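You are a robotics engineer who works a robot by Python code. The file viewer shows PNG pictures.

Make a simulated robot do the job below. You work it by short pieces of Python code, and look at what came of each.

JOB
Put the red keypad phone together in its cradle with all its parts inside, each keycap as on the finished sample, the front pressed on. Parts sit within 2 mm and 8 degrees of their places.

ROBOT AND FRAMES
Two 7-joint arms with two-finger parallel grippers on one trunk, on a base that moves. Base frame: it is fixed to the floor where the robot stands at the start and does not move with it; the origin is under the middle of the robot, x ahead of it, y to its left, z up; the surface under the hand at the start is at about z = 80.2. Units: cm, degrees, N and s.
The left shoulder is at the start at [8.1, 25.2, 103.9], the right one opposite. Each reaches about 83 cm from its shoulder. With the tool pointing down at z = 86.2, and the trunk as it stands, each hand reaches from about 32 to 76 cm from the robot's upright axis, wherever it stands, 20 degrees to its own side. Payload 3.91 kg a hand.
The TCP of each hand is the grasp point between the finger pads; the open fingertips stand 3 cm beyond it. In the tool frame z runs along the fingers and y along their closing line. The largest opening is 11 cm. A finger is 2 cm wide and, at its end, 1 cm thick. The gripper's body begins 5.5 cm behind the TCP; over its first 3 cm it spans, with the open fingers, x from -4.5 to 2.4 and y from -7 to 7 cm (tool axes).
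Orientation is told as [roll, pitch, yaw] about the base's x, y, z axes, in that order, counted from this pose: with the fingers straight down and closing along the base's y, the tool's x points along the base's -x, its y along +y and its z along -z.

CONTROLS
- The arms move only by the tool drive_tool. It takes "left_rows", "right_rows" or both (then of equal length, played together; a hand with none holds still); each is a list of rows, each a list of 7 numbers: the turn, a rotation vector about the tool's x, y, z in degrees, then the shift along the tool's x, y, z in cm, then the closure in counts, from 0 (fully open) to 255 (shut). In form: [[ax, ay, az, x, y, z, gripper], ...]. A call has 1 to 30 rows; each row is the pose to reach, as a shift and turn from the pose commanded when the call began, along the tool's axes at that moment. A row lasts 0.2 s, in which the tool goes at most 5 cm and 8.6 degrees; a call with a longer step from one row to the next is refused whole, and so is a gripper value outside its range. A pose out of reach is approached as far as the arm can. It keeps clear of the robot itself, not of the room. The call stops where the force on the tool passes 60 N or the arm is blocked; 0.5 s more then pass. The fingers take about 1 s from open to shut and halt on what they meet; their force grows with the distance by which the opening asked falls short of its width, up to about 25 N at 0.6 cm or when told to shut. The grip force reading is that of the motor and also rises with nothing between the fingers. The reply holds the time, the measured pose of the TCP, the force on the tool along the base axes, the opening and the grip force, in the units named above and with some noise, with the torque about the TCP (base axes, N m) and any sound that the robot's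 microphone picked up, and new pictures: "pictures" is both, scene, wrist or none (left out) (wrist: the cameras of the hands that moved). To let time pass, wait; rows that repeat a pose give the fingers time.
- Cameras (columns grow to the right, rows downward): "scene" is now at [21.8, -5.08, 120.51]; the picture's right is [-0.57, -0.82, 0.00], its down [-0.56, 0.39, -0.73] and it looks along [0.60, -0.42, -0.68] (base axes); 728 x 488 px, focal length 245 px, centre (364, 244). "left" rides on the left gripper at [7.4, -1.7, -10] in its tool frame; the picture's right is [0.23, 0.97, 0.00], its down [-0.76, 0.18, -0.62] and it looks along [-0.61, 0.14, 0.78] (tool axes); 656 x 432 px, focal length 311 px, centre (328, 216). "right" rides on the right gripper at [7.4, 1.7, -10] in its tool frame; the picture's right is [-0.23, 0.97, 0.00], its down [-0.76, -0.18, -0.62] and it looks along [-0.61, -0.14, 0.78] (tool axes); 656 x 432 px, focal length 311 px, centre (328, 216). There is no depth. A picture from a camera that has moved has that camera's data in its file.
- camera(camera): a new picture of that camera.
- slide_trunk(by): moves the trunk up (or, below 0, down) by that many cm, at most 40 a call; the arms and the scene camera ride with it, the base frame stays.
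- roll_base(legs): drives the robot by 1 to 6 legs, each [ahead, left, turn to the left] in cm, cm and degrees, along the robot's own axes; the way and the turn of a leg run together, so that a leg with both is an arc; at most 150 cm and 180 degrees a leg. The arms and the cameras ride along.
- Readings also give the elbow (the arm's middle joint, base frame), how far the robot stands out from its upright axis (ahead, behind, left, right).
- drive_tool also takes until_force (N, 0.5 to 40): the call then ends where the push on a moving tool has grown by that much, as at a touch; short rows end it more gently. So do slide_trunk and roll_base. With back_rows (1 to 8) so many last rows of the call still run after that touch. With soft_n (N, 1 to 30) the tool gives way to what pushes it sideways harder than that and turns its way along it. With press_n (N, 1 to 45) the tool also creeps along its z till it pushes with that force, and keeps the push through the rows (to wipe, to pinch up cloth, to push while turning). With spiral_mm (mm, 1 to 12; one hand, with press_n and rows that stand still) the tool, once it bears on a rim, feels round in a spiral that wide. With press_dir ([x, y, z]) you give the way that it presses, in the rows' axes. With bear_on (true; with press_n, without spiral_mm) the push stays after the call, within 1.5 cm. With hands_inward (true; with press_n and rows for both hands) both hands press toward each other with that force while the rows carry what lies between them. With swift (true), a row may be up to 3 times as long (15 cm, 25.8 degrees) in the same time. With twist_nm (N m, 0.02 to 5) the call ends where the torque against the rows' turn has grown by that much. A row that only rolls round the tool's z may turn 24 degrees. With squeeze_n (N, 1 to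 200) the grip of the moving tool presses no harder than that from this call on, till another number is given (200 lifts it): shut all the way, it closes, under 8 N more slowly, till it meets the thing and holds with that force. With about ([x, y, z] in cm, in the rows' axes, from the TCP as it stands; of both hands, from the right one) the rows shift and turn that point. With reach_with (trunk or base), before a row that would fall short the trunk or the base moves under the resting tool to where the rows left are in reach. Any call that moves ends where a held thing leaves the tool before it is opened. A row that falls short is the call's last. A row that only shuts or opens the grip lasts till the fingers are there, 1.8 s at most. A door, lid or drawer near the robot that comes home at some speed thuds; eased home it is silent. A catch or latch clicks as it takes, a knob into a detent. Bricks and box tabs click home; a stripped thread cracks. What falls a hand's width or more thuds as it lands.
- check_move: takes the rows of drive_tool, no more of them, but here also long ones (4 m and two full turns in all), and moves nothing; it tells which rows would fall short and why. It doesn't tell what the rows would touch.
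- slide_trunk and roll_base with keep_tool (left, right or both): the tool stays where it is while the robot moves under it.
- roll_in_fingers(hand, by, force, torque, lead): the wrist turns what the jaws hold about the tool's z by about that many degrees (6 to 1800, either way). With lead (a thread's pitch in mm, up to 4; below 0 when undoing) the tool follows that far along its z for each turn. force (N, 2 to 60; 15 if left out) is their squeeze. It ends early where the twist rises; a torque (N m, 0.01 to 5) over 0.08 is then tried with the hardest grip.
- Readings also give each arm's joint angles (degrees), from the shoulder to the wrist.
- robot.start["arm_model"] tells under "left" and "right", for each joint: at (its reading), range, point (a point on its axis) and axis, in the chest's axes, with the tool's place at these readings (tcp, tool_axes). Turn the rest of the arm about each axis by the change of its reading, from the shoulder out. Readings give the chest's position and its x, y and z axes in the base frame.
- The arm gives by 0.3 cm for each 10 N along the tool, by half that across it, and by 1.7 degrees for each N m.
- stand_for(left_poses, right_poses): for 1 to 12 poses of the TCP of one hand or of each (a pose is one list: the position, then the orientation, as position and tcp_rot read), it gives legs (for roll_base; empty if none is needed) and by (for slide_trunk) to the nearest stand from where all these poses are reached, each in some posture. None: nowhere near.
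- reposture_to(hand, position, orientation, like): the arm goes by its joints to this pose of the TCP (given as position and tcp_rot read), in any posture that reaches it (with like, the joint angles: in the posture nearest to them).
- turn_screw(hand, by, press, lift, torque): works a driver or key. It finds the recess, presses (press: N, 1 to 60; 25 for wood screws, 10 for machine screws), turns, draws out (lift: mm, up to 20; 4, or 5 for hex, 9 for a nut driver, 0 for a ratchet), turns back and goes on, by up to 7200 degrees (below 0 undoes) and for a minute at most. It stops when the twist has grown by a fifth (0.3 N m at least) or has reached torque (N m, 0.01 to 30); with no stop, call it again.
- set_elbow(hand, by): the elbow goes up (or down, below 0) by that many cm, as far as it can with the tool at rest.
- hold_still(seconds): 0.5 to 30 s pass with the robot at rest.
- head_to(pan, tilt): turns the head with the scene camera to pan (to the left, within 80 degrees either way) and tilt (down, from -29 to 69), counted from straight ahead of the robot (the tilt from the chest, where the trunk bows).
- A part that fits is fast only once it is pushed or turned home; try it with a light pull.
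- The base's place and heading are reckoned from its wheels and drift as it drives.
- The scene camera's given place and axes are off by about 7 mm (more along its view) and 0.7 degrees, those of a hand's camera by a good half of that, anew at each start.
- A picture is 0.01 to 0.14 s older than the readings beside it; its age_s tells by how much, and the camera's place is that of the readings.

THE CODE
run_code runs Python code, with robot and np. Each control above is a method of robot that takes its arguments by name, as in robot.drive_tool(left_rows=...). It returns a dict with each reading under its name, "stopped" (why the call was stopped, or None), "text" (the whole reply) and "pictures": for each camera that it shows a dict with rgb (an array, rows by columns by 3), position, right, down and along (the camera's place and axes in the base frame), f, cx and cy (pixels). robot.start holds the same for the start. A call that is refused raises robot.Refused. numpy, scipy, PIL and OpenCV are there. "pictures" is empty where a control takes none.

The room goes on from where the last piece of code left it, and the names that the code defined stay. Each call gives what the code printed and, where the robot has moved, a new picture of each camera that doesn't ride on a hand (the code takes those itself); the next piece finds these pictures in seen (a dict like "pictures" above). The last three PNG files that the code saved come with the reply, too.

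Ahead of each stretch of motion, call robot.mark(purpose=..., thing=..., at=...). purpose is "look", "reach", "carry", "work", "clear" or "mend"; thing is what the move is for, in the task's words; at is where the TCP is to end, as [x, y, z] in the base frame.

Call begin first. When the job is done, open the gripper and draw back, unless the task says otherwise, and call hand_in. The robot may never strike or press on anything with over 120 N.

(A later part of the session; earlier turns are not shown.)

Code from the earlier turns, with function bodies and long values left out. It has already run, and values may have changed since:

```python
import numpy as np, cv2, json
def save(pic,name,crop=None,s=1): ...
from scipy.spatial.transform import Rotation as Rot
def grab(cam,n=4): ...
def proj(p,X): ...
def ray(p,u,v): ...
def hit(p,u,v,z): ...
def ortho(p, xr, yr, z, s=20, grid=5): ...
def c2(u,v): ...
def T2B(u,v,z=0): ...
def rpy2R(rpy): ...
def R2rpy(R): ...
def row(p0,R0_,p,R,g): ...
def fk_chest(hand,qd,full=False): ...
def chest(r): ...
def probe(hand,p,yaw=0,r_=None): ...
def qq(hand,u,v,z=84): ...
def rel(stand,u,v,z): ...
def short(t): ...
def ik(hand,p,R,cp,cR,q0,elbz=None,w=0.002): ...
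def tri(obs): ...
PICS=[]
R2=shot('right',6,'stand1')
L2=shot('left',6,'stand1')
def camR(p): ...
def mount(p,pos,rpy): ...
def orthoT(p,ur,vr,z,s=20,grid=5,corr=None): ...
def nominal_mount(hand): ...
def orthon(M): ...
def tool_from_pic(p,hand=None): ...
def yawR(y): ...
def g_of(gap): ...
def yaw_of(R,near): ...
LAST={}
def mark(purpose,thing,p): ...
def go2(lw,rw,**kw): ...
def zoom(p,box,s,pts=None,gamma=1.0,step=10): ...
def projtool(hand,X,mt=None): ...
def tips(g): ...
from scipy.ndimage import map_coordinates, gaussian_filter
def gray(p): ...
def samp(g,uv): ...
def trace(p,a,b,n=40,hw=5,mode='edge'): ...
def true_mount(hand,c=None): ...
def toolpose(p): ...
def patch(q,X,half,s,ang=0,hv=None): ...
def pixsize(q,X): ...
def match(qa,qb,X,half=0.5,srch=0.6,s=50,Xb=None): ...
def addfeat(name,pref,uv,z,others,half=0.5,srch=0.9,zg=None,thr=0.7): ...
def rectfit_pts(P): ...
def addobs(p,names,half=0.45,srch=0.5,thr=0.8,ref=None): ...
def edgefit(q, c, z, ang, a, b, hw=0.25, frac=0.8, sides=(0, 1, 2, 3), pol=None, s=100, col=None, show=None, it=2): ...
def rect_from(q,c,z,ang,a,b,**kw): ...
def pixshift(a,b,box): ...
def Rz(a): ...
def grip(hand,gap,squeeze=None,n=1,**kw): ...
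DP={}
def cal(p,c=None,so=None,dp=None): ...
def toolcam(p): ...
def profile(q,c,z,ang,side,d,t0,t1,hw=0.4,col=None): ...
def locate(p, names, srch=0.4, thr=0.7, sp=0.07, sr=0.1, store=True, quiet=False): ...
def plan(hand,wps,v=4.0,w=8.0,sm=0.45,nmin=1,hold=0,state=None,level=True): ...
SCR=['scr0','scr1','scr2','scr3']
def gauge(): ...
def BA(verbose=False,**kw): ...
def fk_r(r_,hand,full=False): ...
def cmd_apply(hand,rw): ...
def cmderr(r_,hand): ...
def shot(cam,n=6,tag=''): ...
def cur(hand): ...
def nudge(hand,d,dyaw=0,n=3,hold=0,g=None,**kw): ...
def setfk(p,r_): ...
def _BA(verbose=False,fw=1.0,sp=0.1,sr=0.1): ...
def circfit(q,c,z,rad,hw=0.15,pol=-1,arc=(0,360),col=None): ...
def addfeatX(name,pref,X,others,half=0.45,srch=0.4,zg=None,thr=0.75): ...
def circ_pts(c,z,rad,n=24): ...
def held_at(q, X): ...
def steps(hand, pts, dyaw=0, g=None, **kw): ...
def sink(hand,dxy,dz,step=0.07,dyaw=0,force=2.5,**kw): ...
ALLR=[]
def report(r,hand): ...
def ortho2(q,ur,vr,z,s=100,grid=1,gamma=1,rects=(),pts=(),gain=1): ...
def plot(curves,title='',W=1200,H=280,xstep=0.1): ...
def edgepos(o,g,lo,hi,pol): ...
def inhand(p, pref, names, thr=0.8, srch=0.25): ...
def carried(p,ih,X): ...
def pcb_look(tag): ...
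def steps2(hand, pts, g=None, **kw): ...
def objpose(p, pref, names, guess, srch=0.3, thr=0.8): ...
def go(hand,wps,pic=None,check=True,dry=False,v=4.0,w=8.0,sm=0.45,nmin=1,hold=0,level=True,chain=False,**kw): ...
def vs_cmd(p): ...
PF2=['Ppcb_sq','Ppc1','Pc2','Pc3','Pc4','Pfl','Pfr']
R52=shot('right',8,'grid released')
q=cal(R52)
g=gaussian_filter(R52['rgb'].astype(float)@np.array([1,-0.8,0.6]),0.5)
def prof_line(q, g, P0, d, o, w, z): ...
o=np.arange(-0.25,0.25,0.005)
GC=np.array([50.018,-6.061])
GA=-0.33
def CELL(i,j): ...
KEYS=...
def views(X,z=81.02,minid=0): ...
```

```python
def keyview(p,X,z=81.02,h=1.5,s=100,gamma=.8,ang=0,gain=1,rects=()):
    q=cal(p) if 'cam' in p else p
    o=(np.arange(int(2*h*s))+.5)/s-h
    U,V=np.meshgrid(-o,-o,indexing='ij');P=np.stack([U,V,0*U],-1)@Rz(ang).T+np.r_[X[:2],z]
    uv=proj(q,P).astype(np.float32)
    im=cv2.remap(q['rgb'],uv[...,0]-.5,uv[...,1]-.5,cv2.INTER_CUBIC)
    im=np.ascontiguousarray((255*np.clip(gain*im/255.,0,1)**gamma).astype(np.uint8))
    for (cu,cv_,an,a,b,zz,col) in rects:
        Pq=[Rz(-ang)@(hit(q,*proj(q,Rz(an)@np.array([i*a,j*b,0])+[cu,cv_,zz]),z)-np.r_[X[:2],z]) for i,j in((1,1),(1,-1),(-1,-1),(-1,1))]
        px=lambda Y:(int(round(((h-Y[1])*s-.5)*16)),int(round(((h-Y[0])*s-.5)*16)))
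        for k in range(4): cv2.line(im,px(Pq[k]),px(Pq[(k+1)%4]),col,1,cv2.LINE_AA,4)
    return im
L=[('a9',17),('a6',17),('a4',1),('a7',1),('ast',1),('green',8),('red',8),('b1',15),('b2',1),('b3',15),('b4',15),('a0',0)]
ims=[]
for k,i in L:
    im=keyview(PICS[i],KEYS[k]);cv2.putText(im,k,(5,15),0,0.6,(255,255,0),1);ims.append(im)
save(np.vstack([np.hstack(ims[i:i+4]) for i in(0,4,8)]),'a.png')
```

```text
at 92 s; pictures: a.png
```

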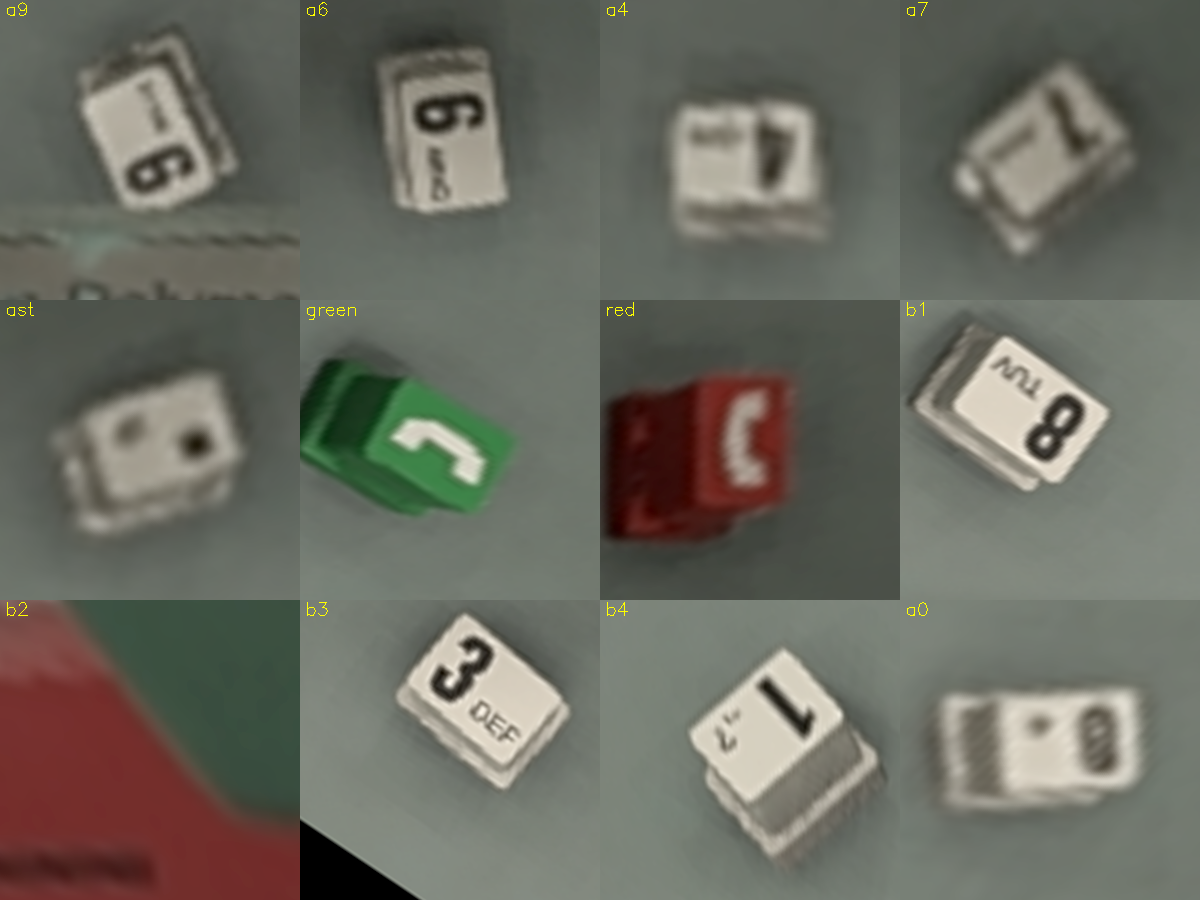

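```python
from scipy.optimize import least_squares
KM=dict(at=0.43,bt=0.62,ab=0.43,bb=0.62,af=0.54,bf=0.735,h1=0.62,H=0.80)   # half sizes: a along legend-up, b along legend-right
def keypolys(x,km=None):
    # x=(u,v,ztop,psi[,tilt_u,tilt_v])
    km=km or KM;R=Rz(x[3])
    if len(x)>4: R=Rot.from_rotvec([x[4],x[5],0],degrees=True).as_matrix()@R
    sq=np.array([(1,1),(-1,1),(-1,-1),(1,-1)],float)
    ring=lambda a,b,z:np.c_[sq*[a,b],np.full(4,-z)]@R.T+np.array(x[:3])
    T,B,F,G=ring(km['at'],km['bt'],0),ring(km['ab'],km['bb'],km['h1']),ring(km['af'],km['bf'],km['h1']),ring(km['af'],km['bf'],km['H'])
    P=[]
    for k in range(4): P.append(np.array([F[k],G[k],G[(k+1)%4],F[(k+1)%4]]))
    P.append(F)
    for k in range(4): P.append(np.array([T[k],B[k],B[(k+1)%4],T[(k+1)%4]]))
    P.append(T);return P
def finger_polys(q,gap,m=0.06):
    # silhouettes of both fingers (convex hulls), q needs tp,R
    out=[]
    for s_ in(1,-1):
        C=np.array([(x,s_*y,z) for x in(-1-m,1+m) for y in(gap/2-m,gap/2+1.1) for z in(3.0+m,-1)])
        out.append(cv2.convexHull(proj(q,C@q['R'].T+q['tp']).astype(np.float32))[:,0])
    return out
SS=8
def fillmask(shape,o,poly):
    m=np.zeros((shape[0]*SS,shape[1]*SS),np.uint8);cv2.fillConvexPoly(m,np.round(((poly-o)*SS-.5)*16).astype(np.int32),255,cv2.LINE_AA,4);return m
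def keyprep(q,x,gap=None,marg=0.22,km=None,extra=()):
    P=np.concatenate(keypolys(x,km));uv=proj(q,P);ps=q['f']/((np.array(x[:3])-q['position'])@q['along']);mg=marg*ps
    o=np.floor(uv.min(0)-mg-3).astype(int).clip(0);e=np.minimum(np.ceil(uv.max(0)+mg+3).astype(int),q['rgb'].shape[1::-1])
    im=q['rgb'][o[1]:e[1],o[0]:e[0]].astype(float);sh=im.shape[:2]
    down=lambda m:cv2.resize(m,sh[::-1],interpolation=cv2.INTER_AREA)/255.
    hull=down(fillmask(sh,o,cv2.convexHull(uv.astype(np.float32))[:,0]))>.5
    from scipy.ndimage import distance_transform_edt as edt
    W=edt(~hull)<=mg
    k2=dict(km or KM);k2['at']-=0.11;k2['bt']-=0.11
    W&=down(fillmask(sh,o,proj(q,keypolys(x,k2)[-1])))<.5
    for pl in (finger_polys(q,gap) if gap is not None else [])+list(extra): W&=down(fillmask(sh,o,pl))<.05
    return dict(q=q,o=o,im=im,W=W,sh=sh)
def keyres(D,x,km=None,blur=0.7,img=False):
    q,o,sh,W=D['q'],D['o'],D['sh'],D['W'];rest=np.ones((sh[0]*SS,sh[1]*SS),np.float32);B=[]
    sm=lambda m:cv2.GaussianBlur(cv2.resize(m,sh[::-1],interpolation=cv2.INTER_AREA),(0,0),blur)
    Y,X=np.mgrid[:sh[0],:sh[1]];X=X/sh[1]-.5;Y=Y/sh[0]-.5
    for k,P in reversed(list(enumerate(keypolys(x,km)))):
        n=np.cross(P[1]-P[0],P[2]-P[1])
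        if n@(q['position']-P[0])<=0: continue
        m=fillmask(sh,o,proj(q,P)).astype(np.float32)/255;m=np.minimum(m,rest);rest=rest-m;b=sm(m);B.append(b)
        if k in(4,9): B+=[b*X,b*Y]
    b=sm(rest);B+=[b,b*X,b*Y,b*X*X,b*Y*Y,b*X*Y]
    A=np.stack([b[W] for b in B],1);y=D['im'][W]
    c=np.linalg.solve(A.T@A+1e-4*np.eye(A.shape[1]),A.T@y)
    if img: return np.stack(B,-1)@c
    return (A@c-y).ravel()
def numfit(f,x0,h,it=12,scale=6.):
    x=np.array(x0,float);h=np.array(h,float);cost=lambda r:np.sum(np.sqrt(1+(r/scale)**2)-1);r=f(x);lam=1e-3
    for _ in range(it):
        J=np.stack([(f(x+h*e)-f(x-h*e))/2 for e in np.eye(len(x))],1);w=1/np.sqrt(1+(r/scale)**2)
        Hh=J.T@(J*w[:,None]);g=J.T@(w*r);ok=False
        for t in range(5):
            d=-np.linalg.solve(Hh+lam*np.diag(np.diag(Hh))+1e-9*np.eye(len(x)),g)
            best=min([(cost(f(x+d*h*s_)),s_) for s_ in(1,2)])
            if best[0]<cost(r): d=d*best[1];x=x+d*h;r=f(x);lam/=3;ok=True;break
            lam=lam*10+1e-2
        if not ok or np.abs(d).max()<0.05: break
    return x,float(np.sqrt((r**2).mean()))
def keyfit(q,x0,gap=None,free=(0,1,3),extra=(),rounds=2,marg=0.22):
    x=np.array(x0,float);free=list(free);hs=np.array([.015,.015,.02,1.2,1.5,1.5])[free]
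    for rd in range(rounds):
        D=keyprep(q,x,gap,marg=marg+(0.15 if rd==0 and rounds>1 else 0),extra=extra)
        def f(y):
            z=x.copy();z[free]=y;return keyres(D,z)
        y,e=numfit(f,x[free],hs);x[free]=y
    return x,e
def keyshow(q,x,h=1.3,s=120,gamma=.8,gain=1,lines=True,ang=None):
    ang=x[3] if ang is None else ang;z=x[2];im=keyview(q,x,z,h,s,gamma,ang,gain)
    if lines:
        px=lambda Y:(int(round(((h-Y[1])*s-.5)*16)),int(round(((h-Y[0])*s-.5)*16)))
        for P in keypolys(x):
            if np.cross(P[1]-P[0],P[2]-P[1])@(q['position']-P[0])<=0: continue
            Q=[Rz(-ang)@(hit(q,*proj(q,X),z)-np.array(x[:3])) for X in P]
            for k in range(4): cv2.line(im,px(Q[k]),px(Q[(k+1)%4]),(0,255,255),1,cv2.LINE_AA,4)
    return im
G0K={'8':(15,(82.2,-10.8,81.02,142)),'3':(15,(86.3,-4.2,81.02,-38)),'1':(15,(93.55,2.25,81.02,222)),'9':(17,(63.83,-19.28,81.02,115)),'6':(17,(67.08,-26.92,81.02,-85))}
ims=[];ims2=[];FK_={}
for k,(i,x0) in G0K.items():
    q=cal(PICS[i]);x,e=keyfit(q,x0);FK_[k]=(i,x);print(k,x.round(3),round(e,1));ims.append(keyshow(q,x));ims2.append(keyshow(q,x,lines=False))
save(np.vstack([np.hstack(ims),np.hstack(ims2)]),'a.png')
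```

```text
8 [ 82.382 -10.888  81.02  143.657] 27.0
3 [ 86.446  -4.237  81.02  -40.825] 19.3
1 [ 93.57    2.24   81.02  222.369] 17.1
9 [ 63.784 -19.251  81.02  114.722] 14.2
6 [ 67.028 -26.96   81.02  -83.324] 12.6
at 92 s; pictures: a.png
```

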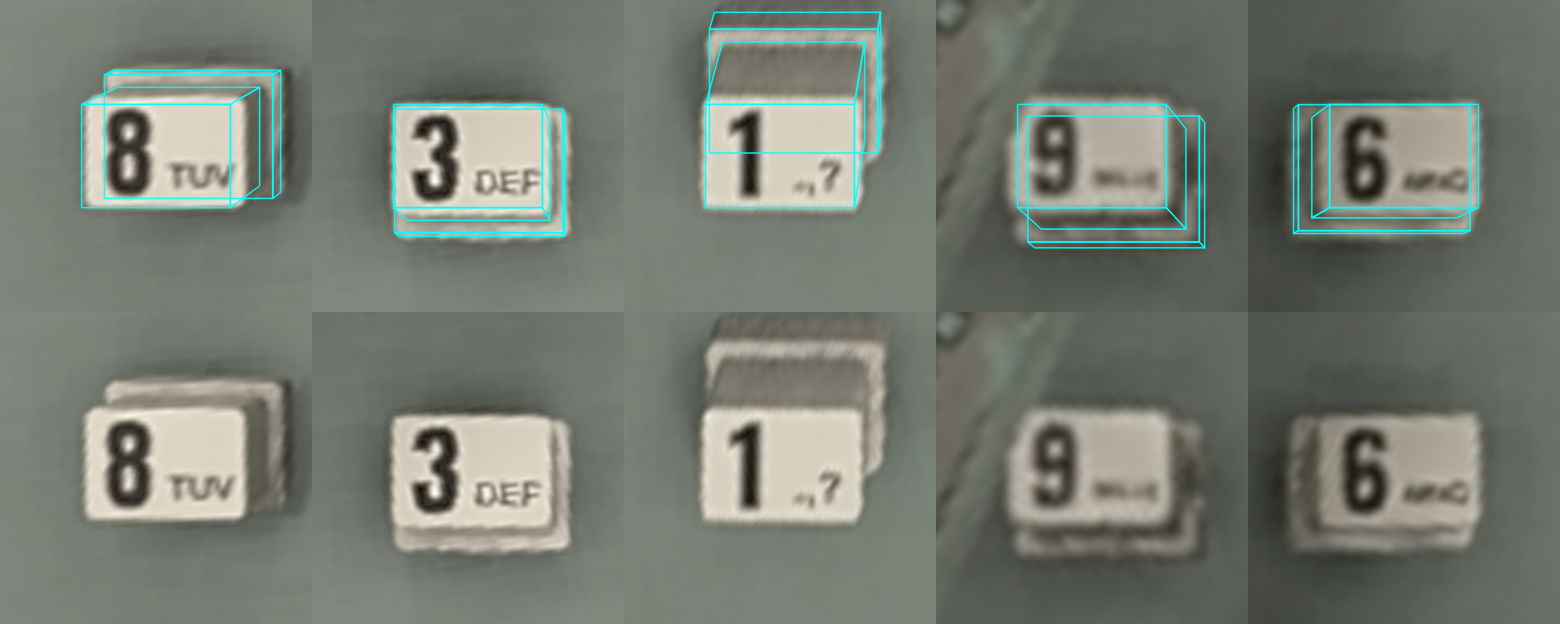

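```python
from scipy.ndimage import distance_transform_edt as edt
def keyprep(q,x,gap=None,marg=0.22,km=None,extra=(),col=False):
    P=np.concatenate(keypolys(x,km));uv=proj(q,P);ps=q['f']/((np.array(x[:3])-q['position'])@q['along']);mg=marg*ps
    o=np.floor(uv.min(0)-mg-3).astype(int).clip(0);e=np.minimum(np.ceil(uv.max(0)+mg+3).astype(int),q['rgb'].shape[1::-1])
    im=q['rgb'][o[1]:e[1],o[0]:e[0]].astype(float);sh=im.shape[:2]
    down=lambda m:cv2.resize(m,sh[::-1],interpolation=cv2.INTER_AREA)/255.
    hull=down(fillmask(sh,o,cv2.convexHull(uv.astype(np.float32))[:,0]))>.5
    W=edt(~hull)<=mg
    R=Rz(x[3]);boxes=[(-.36,.36,-.55,.55)] if KCOL[0] else [(-.41,.41,0.0,.57),(-.36,-.02,-.62,0.0),(-.2,.2,-.45,0)]
    for a0,a1,b0,b1 in boxes:
        W&=down(fillmask(sh,o,proj(q,np.array([(a0,b0,0),(a1,b0,0),(a1,b1,0),(a0,b1,0)])@R.T+np.array(x[:3]))))<.3
    for pl in (finger_polys(q,gap) if gap is not None else [])+list(extra): W&=down(fillmask(sh,o,pl))<.05
    return dict(q=q,o=o,im=im,W=W,sh=sh)
KCOL=[False]
KM.update(at=.46,bt=.66,ab=.46,bb=.66,af=.55,bf=.75,h1=.55,H=.8)
FK_['8b']=(14,FK_['8'][1].copy());FK_['3b']=(14,FK_['3'][1].copy());FK_['1b']=(14,FK_['1'][1].copy())
FK_['8'][1][:2]=(82.33,-10.84);FK_['8b'][1][:2]=(82.33,-10.84)
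use=['8','3','1','8b','3b','1b','9','6']
for rd in range(3):
    for k in use:
        i,x=FK_[k];x,e=keyfit(cal(PICS[i]),x,rounds=1);FK_[k]=(i,x);print(k,x.round(3),round(e,1),end=' | ')
    Ds=[keyprep(cal(PICS[FK_[k][0]]),FK_[k][1]) for k in use]
    nm=['at','bt','af','bf','h1','H','ab','bb']
    def f(y):
        km=dict(zip(nm,y));return np.concatenate([keyres(D,FK_[k][1],km) for D,k in zip(Ds,use)])
    y,e=numfit(f,[KM[n] for n in nm],[.012]*4+[.03]*2+[.012]*2,it=4);KM.update(zip(nm,y));print('\n',{n:round(KM[n],3) for n in nm},e)
ims=[keyshow(cal(PICS[FK_[k][0]]),FK_[k][1]) for k in use]
save(np.vstack([np.hstack(ims[:4]),np.hstack(ims[4:])]),'a.png')
```

```text
8 [ 82.402 -10.802  81.02  144.105] 8.3 | 3 [ 86.399  -4.246  81.02  -40.795] 9.0 | 1 [ 93.537   2.239  81.02  222.092] 7.9 | 8b [ 82.402 -10.811  81.02  144.088] 8.0 | 3b [ 86.392  -4.247  81.02  -40.81 ] 8.7 | 1b [ 93.52    2.244  81.02  221.955] 7.3 | 9 [ 63.765 -19.245  81.02  114.45 ] 10.1 | 6 [ 67.07  -26.923  81.02  -82.473] 7.1 | 
 {'at': np.float64(0.457), 'bt': np.float64(0.658), 'af': np.float64(0.551), 'bf': np.float64(0.752), 'h1': np.float64(0.555), 'H': np.float64(0.824), 'ab': np.float64(0.449), 'bb': np.float64(0.65)} 8.17109053604939
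8 [ 82.4   -10.802  81.02  143.971] 8.0 | 3 [ 86.398  -4.247  81.02  -40.871] 9.0 | 1 [ 93.537   2.239  81.02  222.092] 7.8 | 8b [ 82.401 -10.81   81.02  144.119] 8.0 | 3b [ 86.391  -4.248  81.02  -40.956] 8.6 | 1b [ 93.521   2.244  81.02  222.026] 7.2 | 9 [ 63.768 -19.247  81.02  114.666] 9.9 | 6 [ 67.066 -26.927  81.02  -82.61 ] 7.2 | 
 {'at': np.float64(0.457), 'bt': np.float64(0.658), 'af': np.float64(0.551), 'bf': np.float64(0.752), 'h1': np.float64(0.555), 'H': np.float64(0.824), 'ab': np.float64(0.449), 'bb': np.float64(0.65)} 8.123266752088192
8 [ 82.4   -10.802  81.02  143.971] 8.0 | 3 [ 86.398  -4.247  81.02  -40.871] 9.0 | 1 [ 93.537   2.239  81.02  222.092] 7.8 | 8b [ 82.401 -10.81   81.02  144.119] 8.0 | 3b [ 86.391  -4.248  81.02  -40.956] 8.5 | 1b [ 93.521   2.244  81.02  222.026] 7.2 | 9 [ 63.768 -19.246  81.02  114.653] 9.9 | 6 [ 67.066 -26.927  81.02  -82.61 ] 7.1 | 
 {'at': np.float64(0.457), 'bt': np.float64(0.658), 'af': np.float64(0.551), 'bf': np.float64(0.752), 'h1': np.float64(0.555), 'H': np.float64(0.824), 'ab': np.float64(0.449), 'bb': np.float64(0.65)} 8.12453557655738
at 92 s; pictures: a.png
```

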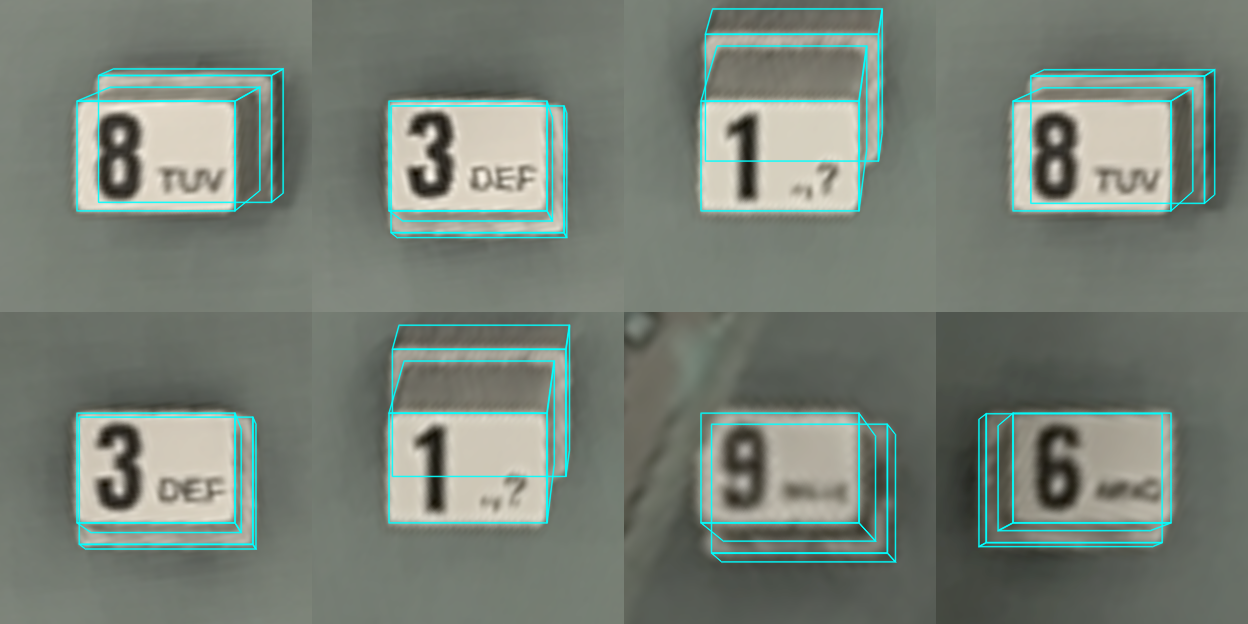

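```python
KM.update(at=.452,bt=.652,ab=.45,bb=.65,af=.55,bf=.75,h1=.555,H=.81)
for p in PICS:
    if p['cam']=='scene': continue
    q=cal(p);uv=proj(q,np.array([75,-7.7,92.]));d=(np.array([75,-7.7,92.])-q['position'])@q['along']
    if d>0 and 0<uv[0]<656 and 0<uv[1]<300: print(p['id'],p['cam'],p['tag'],uv.round(),q['position'].round(1))
print([(p['id'],p['stand']) for p in PICS if p['cam']=='scene'])
save(zoom(PICS[1],(400,0,600,190),5),'a.png')
save(zoom(PICS[0],(260,140,420,290),6),'b.png')
save(zoom(PICS[2],(140,10,300,180),6),'c.png')
```

```text
1 right stand1 [519. 158.] [ 60.4 -19.4 113.9]
2 left stand1 [191. 152.] [ 52.8  -3.  124.2]
Traceback (most recent call last):
  File "code107", line 5, in <module>
    if d>0 and 0<uv[0]<656 and 0<uv[1]<300: print(p['id'],p['cam'],p['tag'],uv.round(),q['position'].round(1))
                                                                   ~^^^^^^^
KeyError: 'tag'
at 92 s; pictures: none, as the robot has not moved
```

```python
for p in PICS:
    if p['cam']=='scene': continue
    q=cal(p);uv=proj(q,np.array([75,-7.7,92.]));d=(np.array([75,-7.7,92.])-q['position'])@q['along']
    if d>0 and 0<uv[0]<656 and 0<uv[1]<300: print(p['id'],p['cam'],p.get('tag'),uv.round(),q['position'].round(1))
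print([(p['id'],p['stand']) for p in PICS if p['cam']=='scene'])
save(zoom(PICS[1],(400,0,600,190),5),'a.png')
save(zoom(PICS[0],(280,160,440,310),6),'b.png')
save(zoom(PICS[2],(140,10,300,180),6),'c.png')
```

```text
1 right stand1 [519. 158.] [ 60.4 -19.4 113.9]
2 left stand1 [191. 152.] [ 52.8  -3.  124.2]
6 right None [362. 290.] [ 38.6 -18.7 121.5]
7 left None [ 13. 193.] [ 33.7  11.4 124.3]
Traceback (most recent call last):
  File "code108", line 5, in <module>
    print([(p['id'],p['stand']) for p in PICS if p['cam']=='scene'])
                    ~^^^^^^^^^
KeyError: 'stand'
at 92 s; pictures: none, as the robot has not moved
```

```python
save(zoom(PICS[1],(400,0,600,190),5),'a.png')
save(zoom(PICS[6],(300,150,420,290),7),'b.png')
save(zoom(PICS[2],(140,10,300,180),6),'c.png')
```

```text
at 92 s; pictures: a.png, b.png, c.png
```

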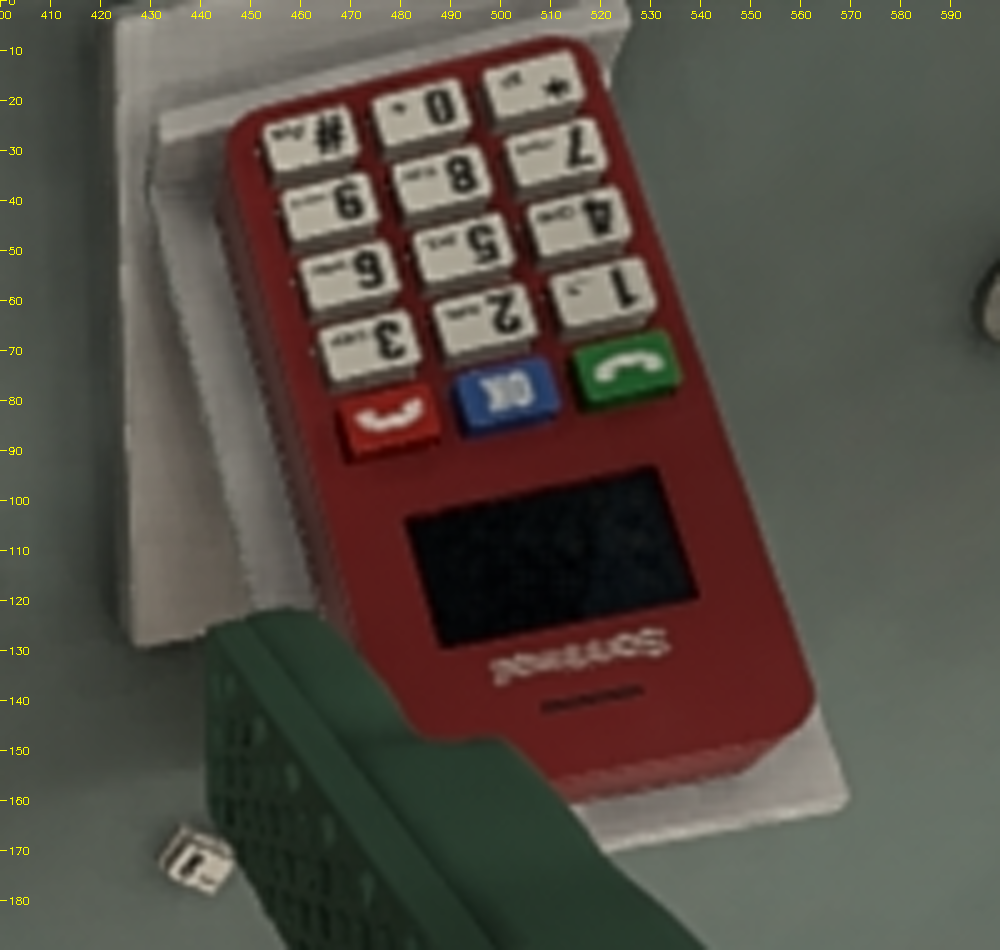

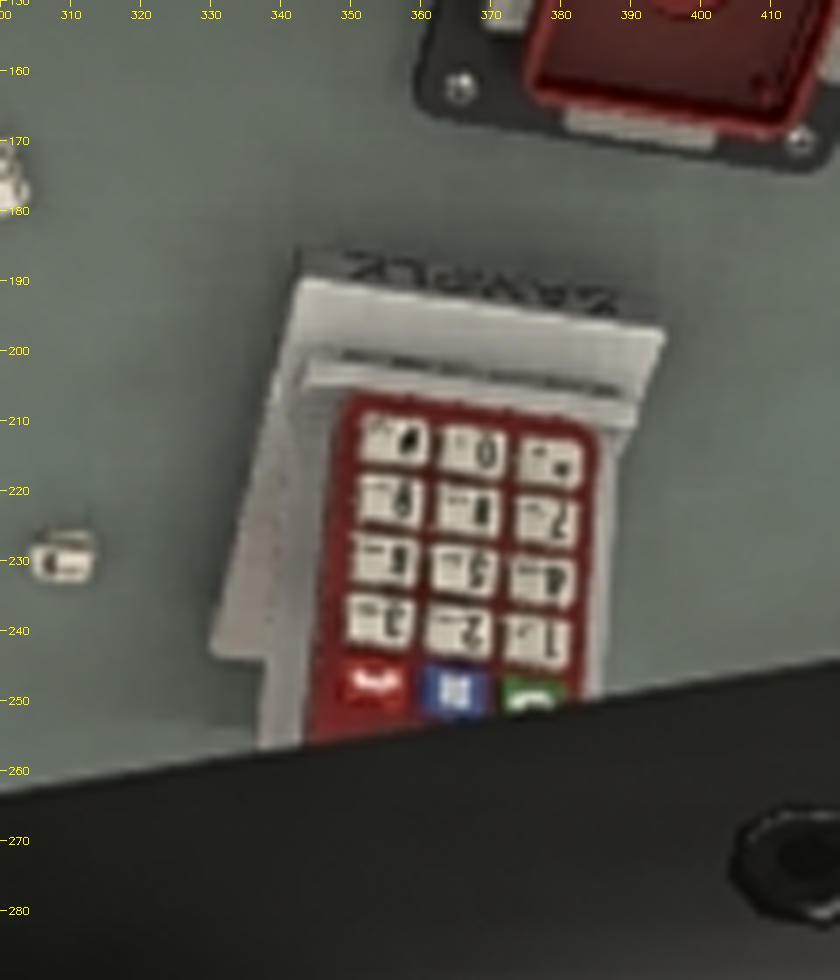

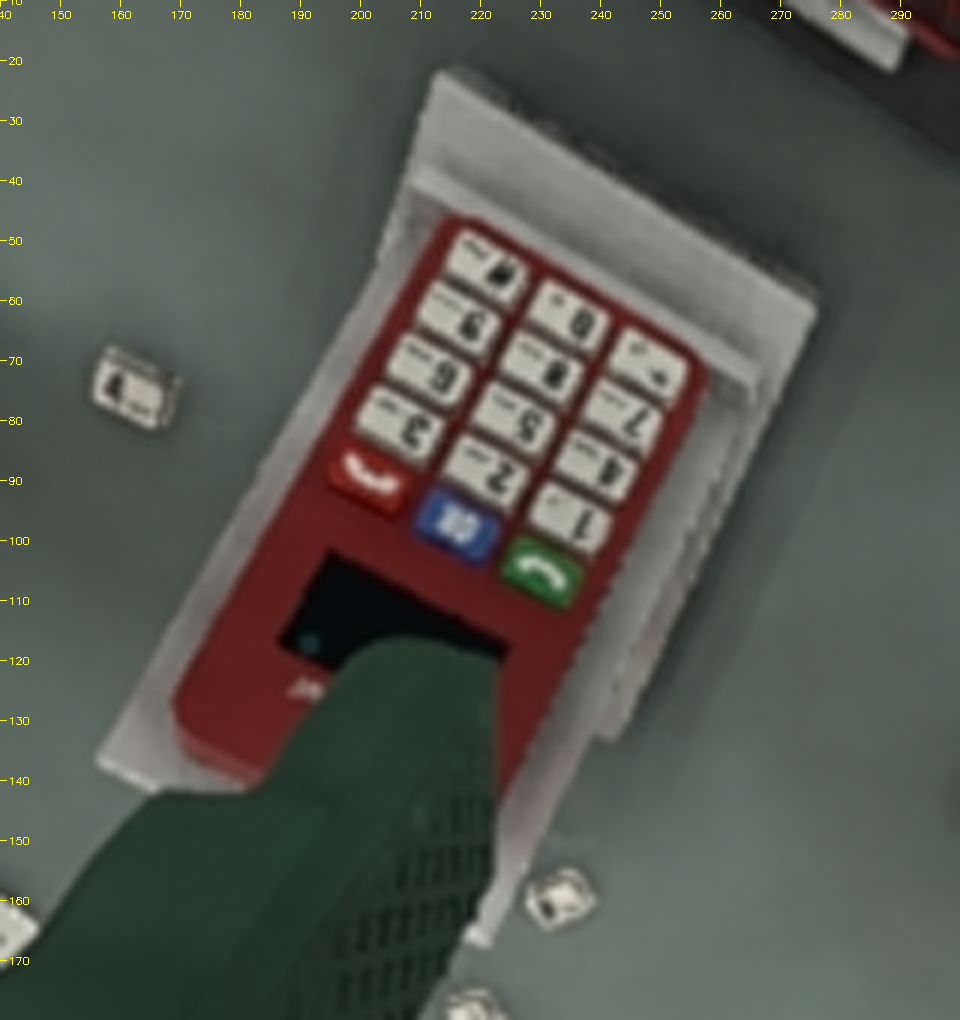

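```python
q1,q6,q2=cal(PICS[1]),cal(PICS[6]),cal(PICS[2])
ob={'#':[(462,28),(356.3,212.6),(221.2,54.5)],'*':[(506.6,17),(378.6,216.1),(248,70.8)],'3':[(474,69),(354.4,238.6),(206.7,80)],'1':[(520.6,58.4),(376.7,241.1),(235,97)]}
SK={}
for k,o in ob.items():
    SK[k]=tri([(q1,o[0]),(q6,o[1])])[0];print(k,tri([(q1,o[0]),(q6,o[1])]),'left cam err',(proj(q2,SK[k])-o[2]).round(1))
up=(SK['3']+SK['1']-SK['#']-SK['*'])/2;print(np.linalg.norm(up)/3);up/=np.linalg.norm(up);lf=(SK['1']+SK['*']-SK['3']-SK['#'])/2;print(np.linalg.norm(lf)/2);lf-=up*(lf@up);lf/=np.linalg.norm(lf);nn=np.cross(up,lf);print(up,lf,nn)
c=np.mean(list(SK.values()),0)
def onpl(q,uv,d):
    r_=ray(q,*uv);return q['position']+r_*((c-d*nn-q['position'])@nn)/(r_@nn)
off=np.mean([proj(q2,SK[k])-ob[k][2] for k in ob],0)
for d in(1.6,1.9,2.2):
    print(d,'TL pic1',onpl(q1,(569.6,159.6),d).round(2),'TL pic2',onpl(q2,np.array((221.7,167))+off,d).round(2),'TR pic2',onpl(q2,np.array((156.3,137))+off,d).round(2),'right edge pic1',onpl(q1,(451,122),d).round(2),onpl(q1,(430,37),d).round(2),'pic6',onpl(q6,(337,256),d).round(2))
print('phone TL',onpl(q1,(563,143),0.25).round(2),'TR',onpl(q2,np.array((168.5,129))+off,.25).round(2))
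print('base corners',hit(q1,426.5,129,81.4).round(2),hit(q6,330,243,81.4).round(2),hit(q6,343,190,81.4).round(2),hit(q6,395,197,81.4).round(2))
print('b2',hit(q2,*(np.array((233,159.5))+off),81.02).round(2),'b3',hit(q2,*(np.array((219.5,180))+off),81.02).round(2))
```

```text
# (array([66.50866042, -9.89928788, 84.34800283]), [[-0.4, 0.0], [0.2, 0.1]]) left cam err [-5.2  1.9]
* (array([66.50556192, -6.46262975, 84.44848703]), [[0.0, 0.0], [-0.0, -0.0]]) left cam err [-4.4  2.3]
3 (array([68.94315928, -9.87778141, 87.52182537]), [[-0.1, -0.0], [0.0, 0.0]]) left cam err [-5.6  3.1]
1 (array([68.97052374, -6.42908468, 87.43120591]), [[-0.4, -0.0], [0.2, 0.1]]) left cam err [-4.6  2.3]
1.31138972078613
1.721351174138475
[0.62268048 0.00699659 0.78244493] [-0.002897    0.99997378 -0.00663625] [-0.78247085  0.00186552  0.62268442]
1.6 TL pic1 [75.33 -4.51 92.9 ] TL pic2 [75.15 -4.45 92.68] TR pic2 [ 75.19 -11.73  92.76] right edge pic1 [ 72.23 -12.01  89.04] [ 66.99 -11.97  82.44] pic6 [ 71.9  -11.98  88.61]
1.9 TL pic1 [75.51 -4.32 92.65] TL pic2 [75.34 -4.47 92.43] TR pic2 [ 75.38 -11.8   92.5 ] right edge pic1 [ 72.38 -11.93  88.74] [ 67.07 -11.88  82.06] pic6 [ 72.11 -11.94  88.4 ]
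2.2 TL pic1 [75.69 -4.14 92.39] TL pic2 [75.52 -4.48 92.17] TR pic2 [ 75.56 -11.87  92.25] right edge pic1 [ 72.52 -11.84  88.43] [ 67.15 -11.79  81.68] pic6 [ 72.33 -11.89  88.19]
phone TL [73.7  -5.38 93.03] TR [ 73.52 -10.8   92.82]
base corners [ 76.08 -12.33  81.4 ] [ 76.18 -12.33  81.4 ] [ 64.72 -12.24  81.4 ] [64.64 -3.93 81.4 ]
b2 [81.2  -3.94 81.02] b3 [85.98 -4.5  81.02]
at 92 s; pictures: none, as the robot has not moved
```

```python
print('dp z of located pictures',[(i,cal(PICS[i])['tp'][:2].round().tolist(),round(DP[i][2],2)) for i in sorted(DP) if PICS[i].get('fk')])
KP={'9':np.array([63.768,-19.246,81.02,114.65]),'6':np.array([67.066,-26.927,81.02,-82.6]),'8':np.array([82.4,-10.805,81.02,144.05]),'3':np.array([86.395,-4.247,81.02,-40.9]),'1':np.array([93.53,2.24,81.02,222.05])}
SLOT={'green':(0,0),'blue':(0,1),'red':(0,2),'1':(1,0),'2':(1,1),'3':(1,2),'4':(2,0),'5':(2,1),'6':(2,2),'7':(3,0),'8':(3,1),'9':(3,2),'*':(4,0),'0':(4,1),'#':(4,2)}
mark('reach','keycap 9',(63.77,-19.25,83.86))
r=go('right',[(50.12,-6.09,87.3,None,None,2),(62.6,-18.2,87.3,204.65,2.0),(63.77,-19.25,85.1,204.65,2.0,2)],pic=R52,hold=1)
K1=shot('right',6,'9 hover');q=cal(K1)
x,e=keyfit(q,KP['9'],gap=K1['gap']);print(x.round(3),e,q['tp'].round(3))
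x2,e=keyfit(q,x,gap=K1['gap'],free=(0,1,2,3),rounds=1);print(x2.round(3),e)
save(np.hstack([keyshow(q,x,s=160),keyshow(q,x,s=160,lines=False)]),'a.png');save(K1,'b.png',s=2)
```

```text
dp z of located pictures [(9, [91.0, -18.0], np.float64(0.01)), (11, [90.0, -13.0], np.float64(-0.08)), (14, [89.0, -9.0], np.float64(-0.03)), (15, [90.0, -8.0], np.float64(-0.02)), (17, [65.0, -21.0], np.float64(-0.08)), (18, [50.0, -6.0], np.float64(0.09)), (19, [51.0, -6.0], np.float64(0.07)), (20, [50.0, -6.0], np.float64(0.08)), (24, [51.0, -6.0], np.float64(0.08)), (25, [73.0, 5.0], np.float64(-0.04)), (28, [56.0, -6.0], np.float64(0.05)), (29, [56.0, -6.0], np.float64(0.04)), (30, [56.0, -6.0], np.float64(0.03)), (31, [56.0, -6.0], np.float64(0.01)), (32, [56.0, -6.0], np.float64(0.02)), (33, [56.0, -6.0], np.float64(0.02)), (34, [52.0, 11.0], np.float64(0.04)), (35, [53.0, 11.0], np.float64(0.03)), (36, [52.0, 11.0], np.float64(0.06)), (37, [52.0, 11.0], np.float64(-0.01)), (38, [53.0, -6.0], np.float64(0.0)), (39, [53.0, -6.0], np.float64(-0.04)), (40, [53.0, -6.0], np.float64(0.02)), (41, [53.0, -6.0], np.float64(0.01)), (42, [53.0, -6.0], np.float64(0.06)), (43, [53.0, -6.0], np.float64(-0.08)), (44, [53.0, -6.0], np.float64(-0.08)), (46, [53.0, -6.0], np.float64(-0.11)), (47, [53.0, -6.0], np.float64(-0.13)), (48, [53.0, -6.0], np.float64(-0.07)), (49, [53.0, -6.0], np.float64(-0.08)), (50, [53.0, -6.0], np.float64(-0.1)), (51, [53.0, -6.0], np.float64(-0.07)), (52, [53.0, -6.0], np.float64(-0.07)), (53, [65.0, 11.0], np.float64(0.02)), (54, [66.0, 11.0], np.float64(-0.02)), (55, [66.0, 11.0], np.float64(-0.03)), (58, [50.0, -6.0], np.float64(0.04)), (59, [50.0, -6.0], np.float64(0.03)), (60, [50.0, -6.0], np.float64(-0.0)), (61, [50.0, -6.0], np.float64(-0.01)), (62, [50.0,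 -6.0], np.float64(0.0))]
right t=93.9 p=[ 64.02 -19.29  85.14] rpy=[ 0.17 -0.09] yaw=204.93 gap=1.95 gf=0.0 F=[-0.5 -0.1 -0.6] el=[ 63. -50. 105.] q=[128, 54, -93, 128, 92, -89, -112] 
[ 63.752 -19.318  81.02  114.629] 8.59534663009553 [ 64.023 -19.289  85.137]
[ 63.919 -19.283  81.357 114.282] 8.341340698086693
at 94 s; pictures: scene, a.png, b.png
```

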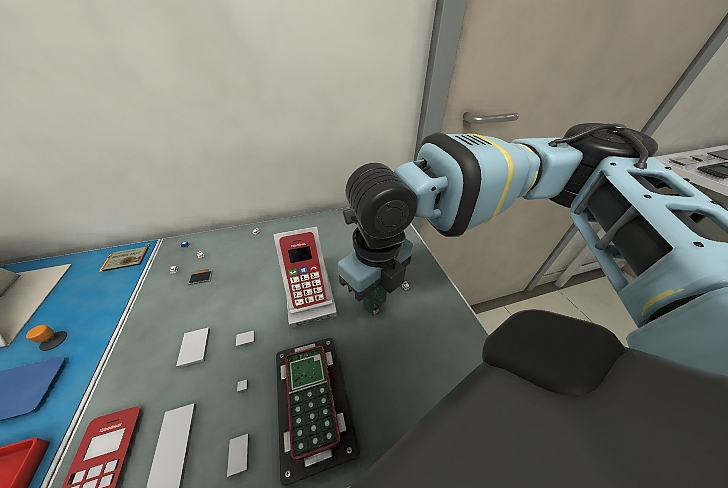

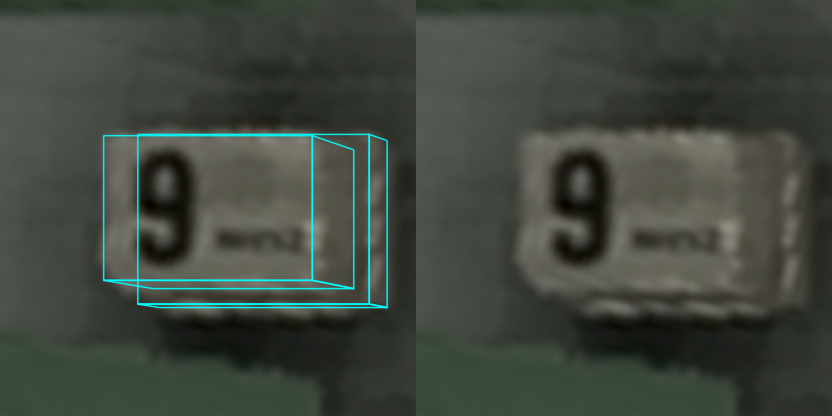

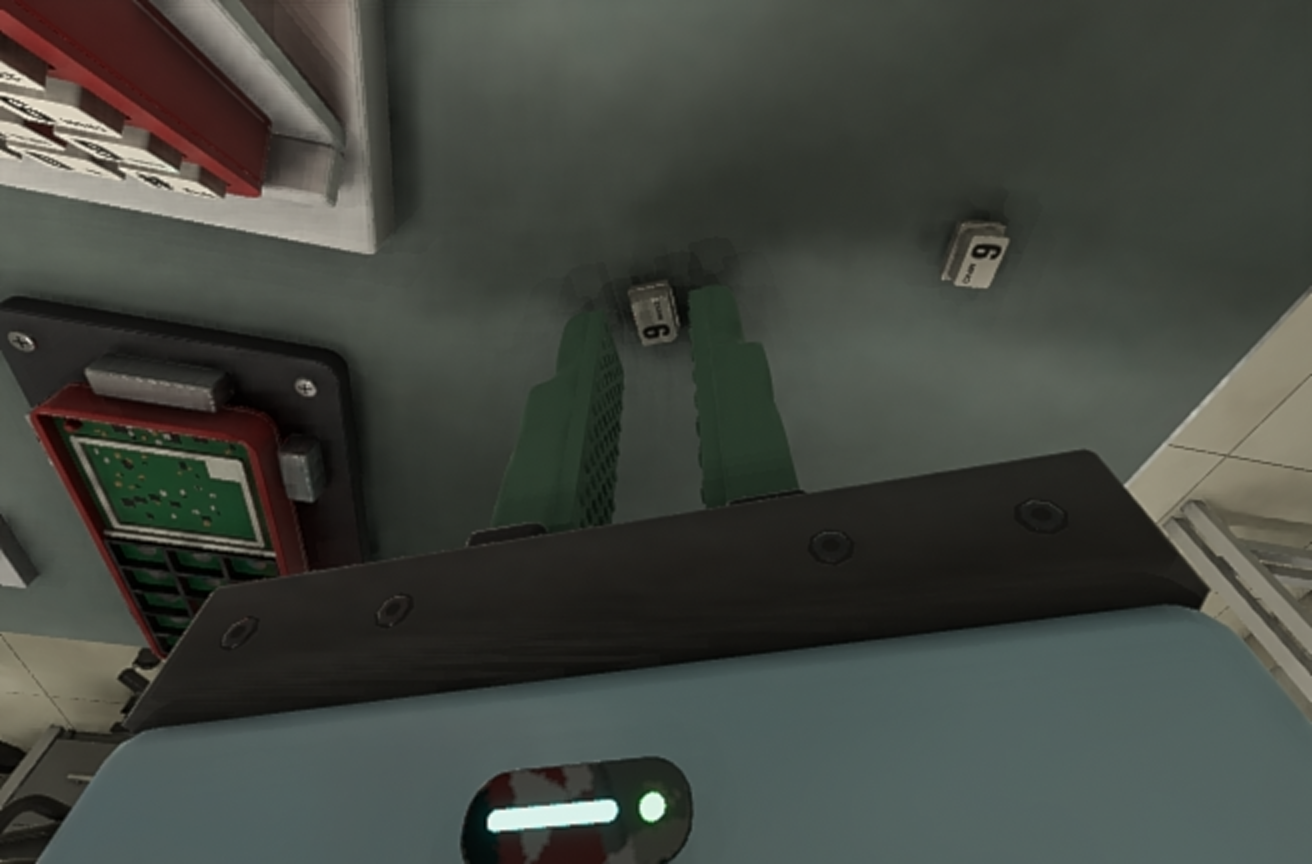

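```python
print(locate(K1,SCR+PF2,thr=.6));q=cal(K1);print(q['tp'],R2rpy(q['R']))
x,e=keyfit(q,KP['9'],gap=K1['gap']);print(x.round(3),e)
last=None
for h,r_ in ALLR:
    c_,cR_=chest(r_);s_=str(c_.round(2).tolist())+str(Rot.from_matrix(orthon(cR_)).as_rotvec(degrees=True).round(2).tolist())
    if s_!=last: print(r_['time_s'],s_)
    last=s_
print({k:v for k,v in LAST['r'].items() if k not in('text','pictures')})
```

```text
located 63 dp [-0.042  0.002 -0.045 -0.021  0.005  0.091] n 9 rms 0.14 []
['scr2', 'scr3', 'Ppcb_sq', 'Ppc1', 'Pc2', 'Pc3', 'Pc4', 'Pfl', 'Pfr']
[ 63.98096343 -19.28670211  85.09207464] [   0.18958674   -0.10013161 -154.98388889]
[ 63.734 -19.312  81.02  114.499] 8.343700697225902
53.9 [18.77, -18.08, 104.34][1.31, 33.93, -4.31]
54.6 [18.76, -18.08, 104.34][1.31, 33.93, -4.31]
57.9 [18.76, -18.07, 104.33][1.31, 33.93, -4.31]
60.8 [18.76, -18.18, 104.43][1.31, 33.89, -4.31]
65.4 [18.6, -18.19, 104.49][1.31, 33.85, -4.31]
66.6 [18.6, -18.2, 104.49][1.32, 33.85, -4.31]
67.6 [18.6, -18.19, 104.49][1.31, 33.85, -4.31]
70.6 [18.6, -18.18, 104.32][1.32, 34.02, -4.3]
71.2 [18.6, -18.19, 104.32][1.32, 34.02, -4.31]
73.3 [18.6, -18.18, 104.32][1.32, 34.01, -4.3]
74.7 [18.6, -18.18, 104.32][1.32, 34.02, -4.3]
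75.9 [18.59, -18.19, 104.33][1.32, 34.01, -4.3]
77.0 [18.6, -18.19, 104.32][1.32, 34.01, -4.31]
78.5 [18.6, -18.18, 104.32][1.32, 34.02, -4.31]
80.7 [18.76, -18.28, 104.12][1.32, 34.09, -4.31]
83.0 [18.76, -18.29, 104.12][1.32, 34.09, -4.31]
83.8 [18.76, -18.29, 104.12][1.32, 34.09, -4.3]
84.8 [18.75, -18.29, 104.12][1.32, 34.09, -4.3]
87.5 [18.66, -18.27, 104.6][1.31, 33.8, -4.31]
88.8 [18.66, -18.28, 104.6][1.31, 33.8, -4.31]
90.4 [18.66, -18.27, 104.6][1.31, 33.8, -4.31]
93.9 [18.73, -18.24, 104.63][1.31, 33.84, -4.31]
{'stopped': None, 'time_s': 93.9, 'left_position': [56.5, 15.49, 103.39], 'left_tcp_rot': [0.0, 0.0, -4.4], 'left_ft_force': [-0.9, -0.7, 0.7], 'left_ft_torque': [-0.04, -0.01, 0.02], 'left_finger_gap': 11.0, 'left_grip_force': 0.1, 'left_joint angles': [145.3, 69.8, -80.6, 113.7, -70.1, 113.5, -131.3], 'left_elbow': [37.71, 35.83, 108.99], 'right_position': [51.65, -42.53, 85.04], 'right_tcp_rot': [0.1, -0.1, -177.9], 'right_ft_force': [-0.5, 0.1, -0.6], 'right_ft_torque': [0.0, -0.02, 0.02], 'right_finger_gap': 1.95, 'right_grip_force': 0.0, 'right_joint angles': [127.9, 53.9, -93.4, 128.5, 91.8, -88.6, -112.2], 'right_elbow': [38.53, -70.3, 104.59], "right joints allow a turn about the tool's z of": [280.0, -60.0], 'trunk travel left (down, up)': [-29.6, 21.8], 'robot x, y, heading': [12.32, -17.75, -4.4], 'stands out': [51.4, 31.6, 62.5, 56.9], 'chest position': [18.73, -18.24, 104.63], 'chest axes': [[0.8279, -0.0642, -0.5571], [0.0774, 0.997, 0.0], [0.5555, -0.0431, 0.8304]], 'head pan, tilt': [-34.9, 43.0]}
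at 94 s; pictures: none, as the robot has not moved
```

```python
def ease(d,n):
    return [tuple(np.array(d,float)*(0.5*(i/n)+0.25*(1-np.cos(np.pi*i/n)))) for i in range(1,n+1)]
steps2('right',ease((-0.1,-0.02,-1.25,-0.15),3)+[(-0.1,-0.02,-1.25,-0.15)])
K2=shot('right',6,'9 low');print(locate(K2,SCR+PF2,thr=.6));q=cal(K2);print(q['tp'],R2rpy(q['R']),LAST['r']['right_position'])
x,e=keyfit(q,x,gap=K2['gap']);print(x.round(3),e)
save(np.hstack([keyshow(q,x,s=160),keyshow(q,x,s=160,lines=False)]),'a.png');save(K2,'b.png',s=2)
```

```text
right t=94.8 p=[ 63.81 -19.27  83.98] rpy=[ 0.1  -0.05] yaw=204.87 gap=1.95 gf=0.0 F=[-0.1 -0.2  0.3] el=[ 63. -50. 104.] q=[126, 54, -94, 129, 90, -88, -112] 
   fk moved [-0.217  0.023 -1.159] [ 0.08  0.   -0.06] asked [-0.1  -0.02 -1.25 -0.15]
located 64 dp [-0.052  0.039 -0.078 -0.063 -0.007  0.164] n 8 rms 0.15 []
['scr3', 'Ppcb_sq', 'Ppc1', 'Pc2', 'Pc3', 'Pc4', 'Pfl', 'Pfr']
[ 63.75419289 -19.22720664  83.90075906] [   0.1593522    -0.07433413 -154.96802164] [51.35, -42.29, 84.0]
[ 63.737 -19.286  81.02  113.784] 9.155638615195933
at 95 s; pictures: scene, a.png, b.png
```

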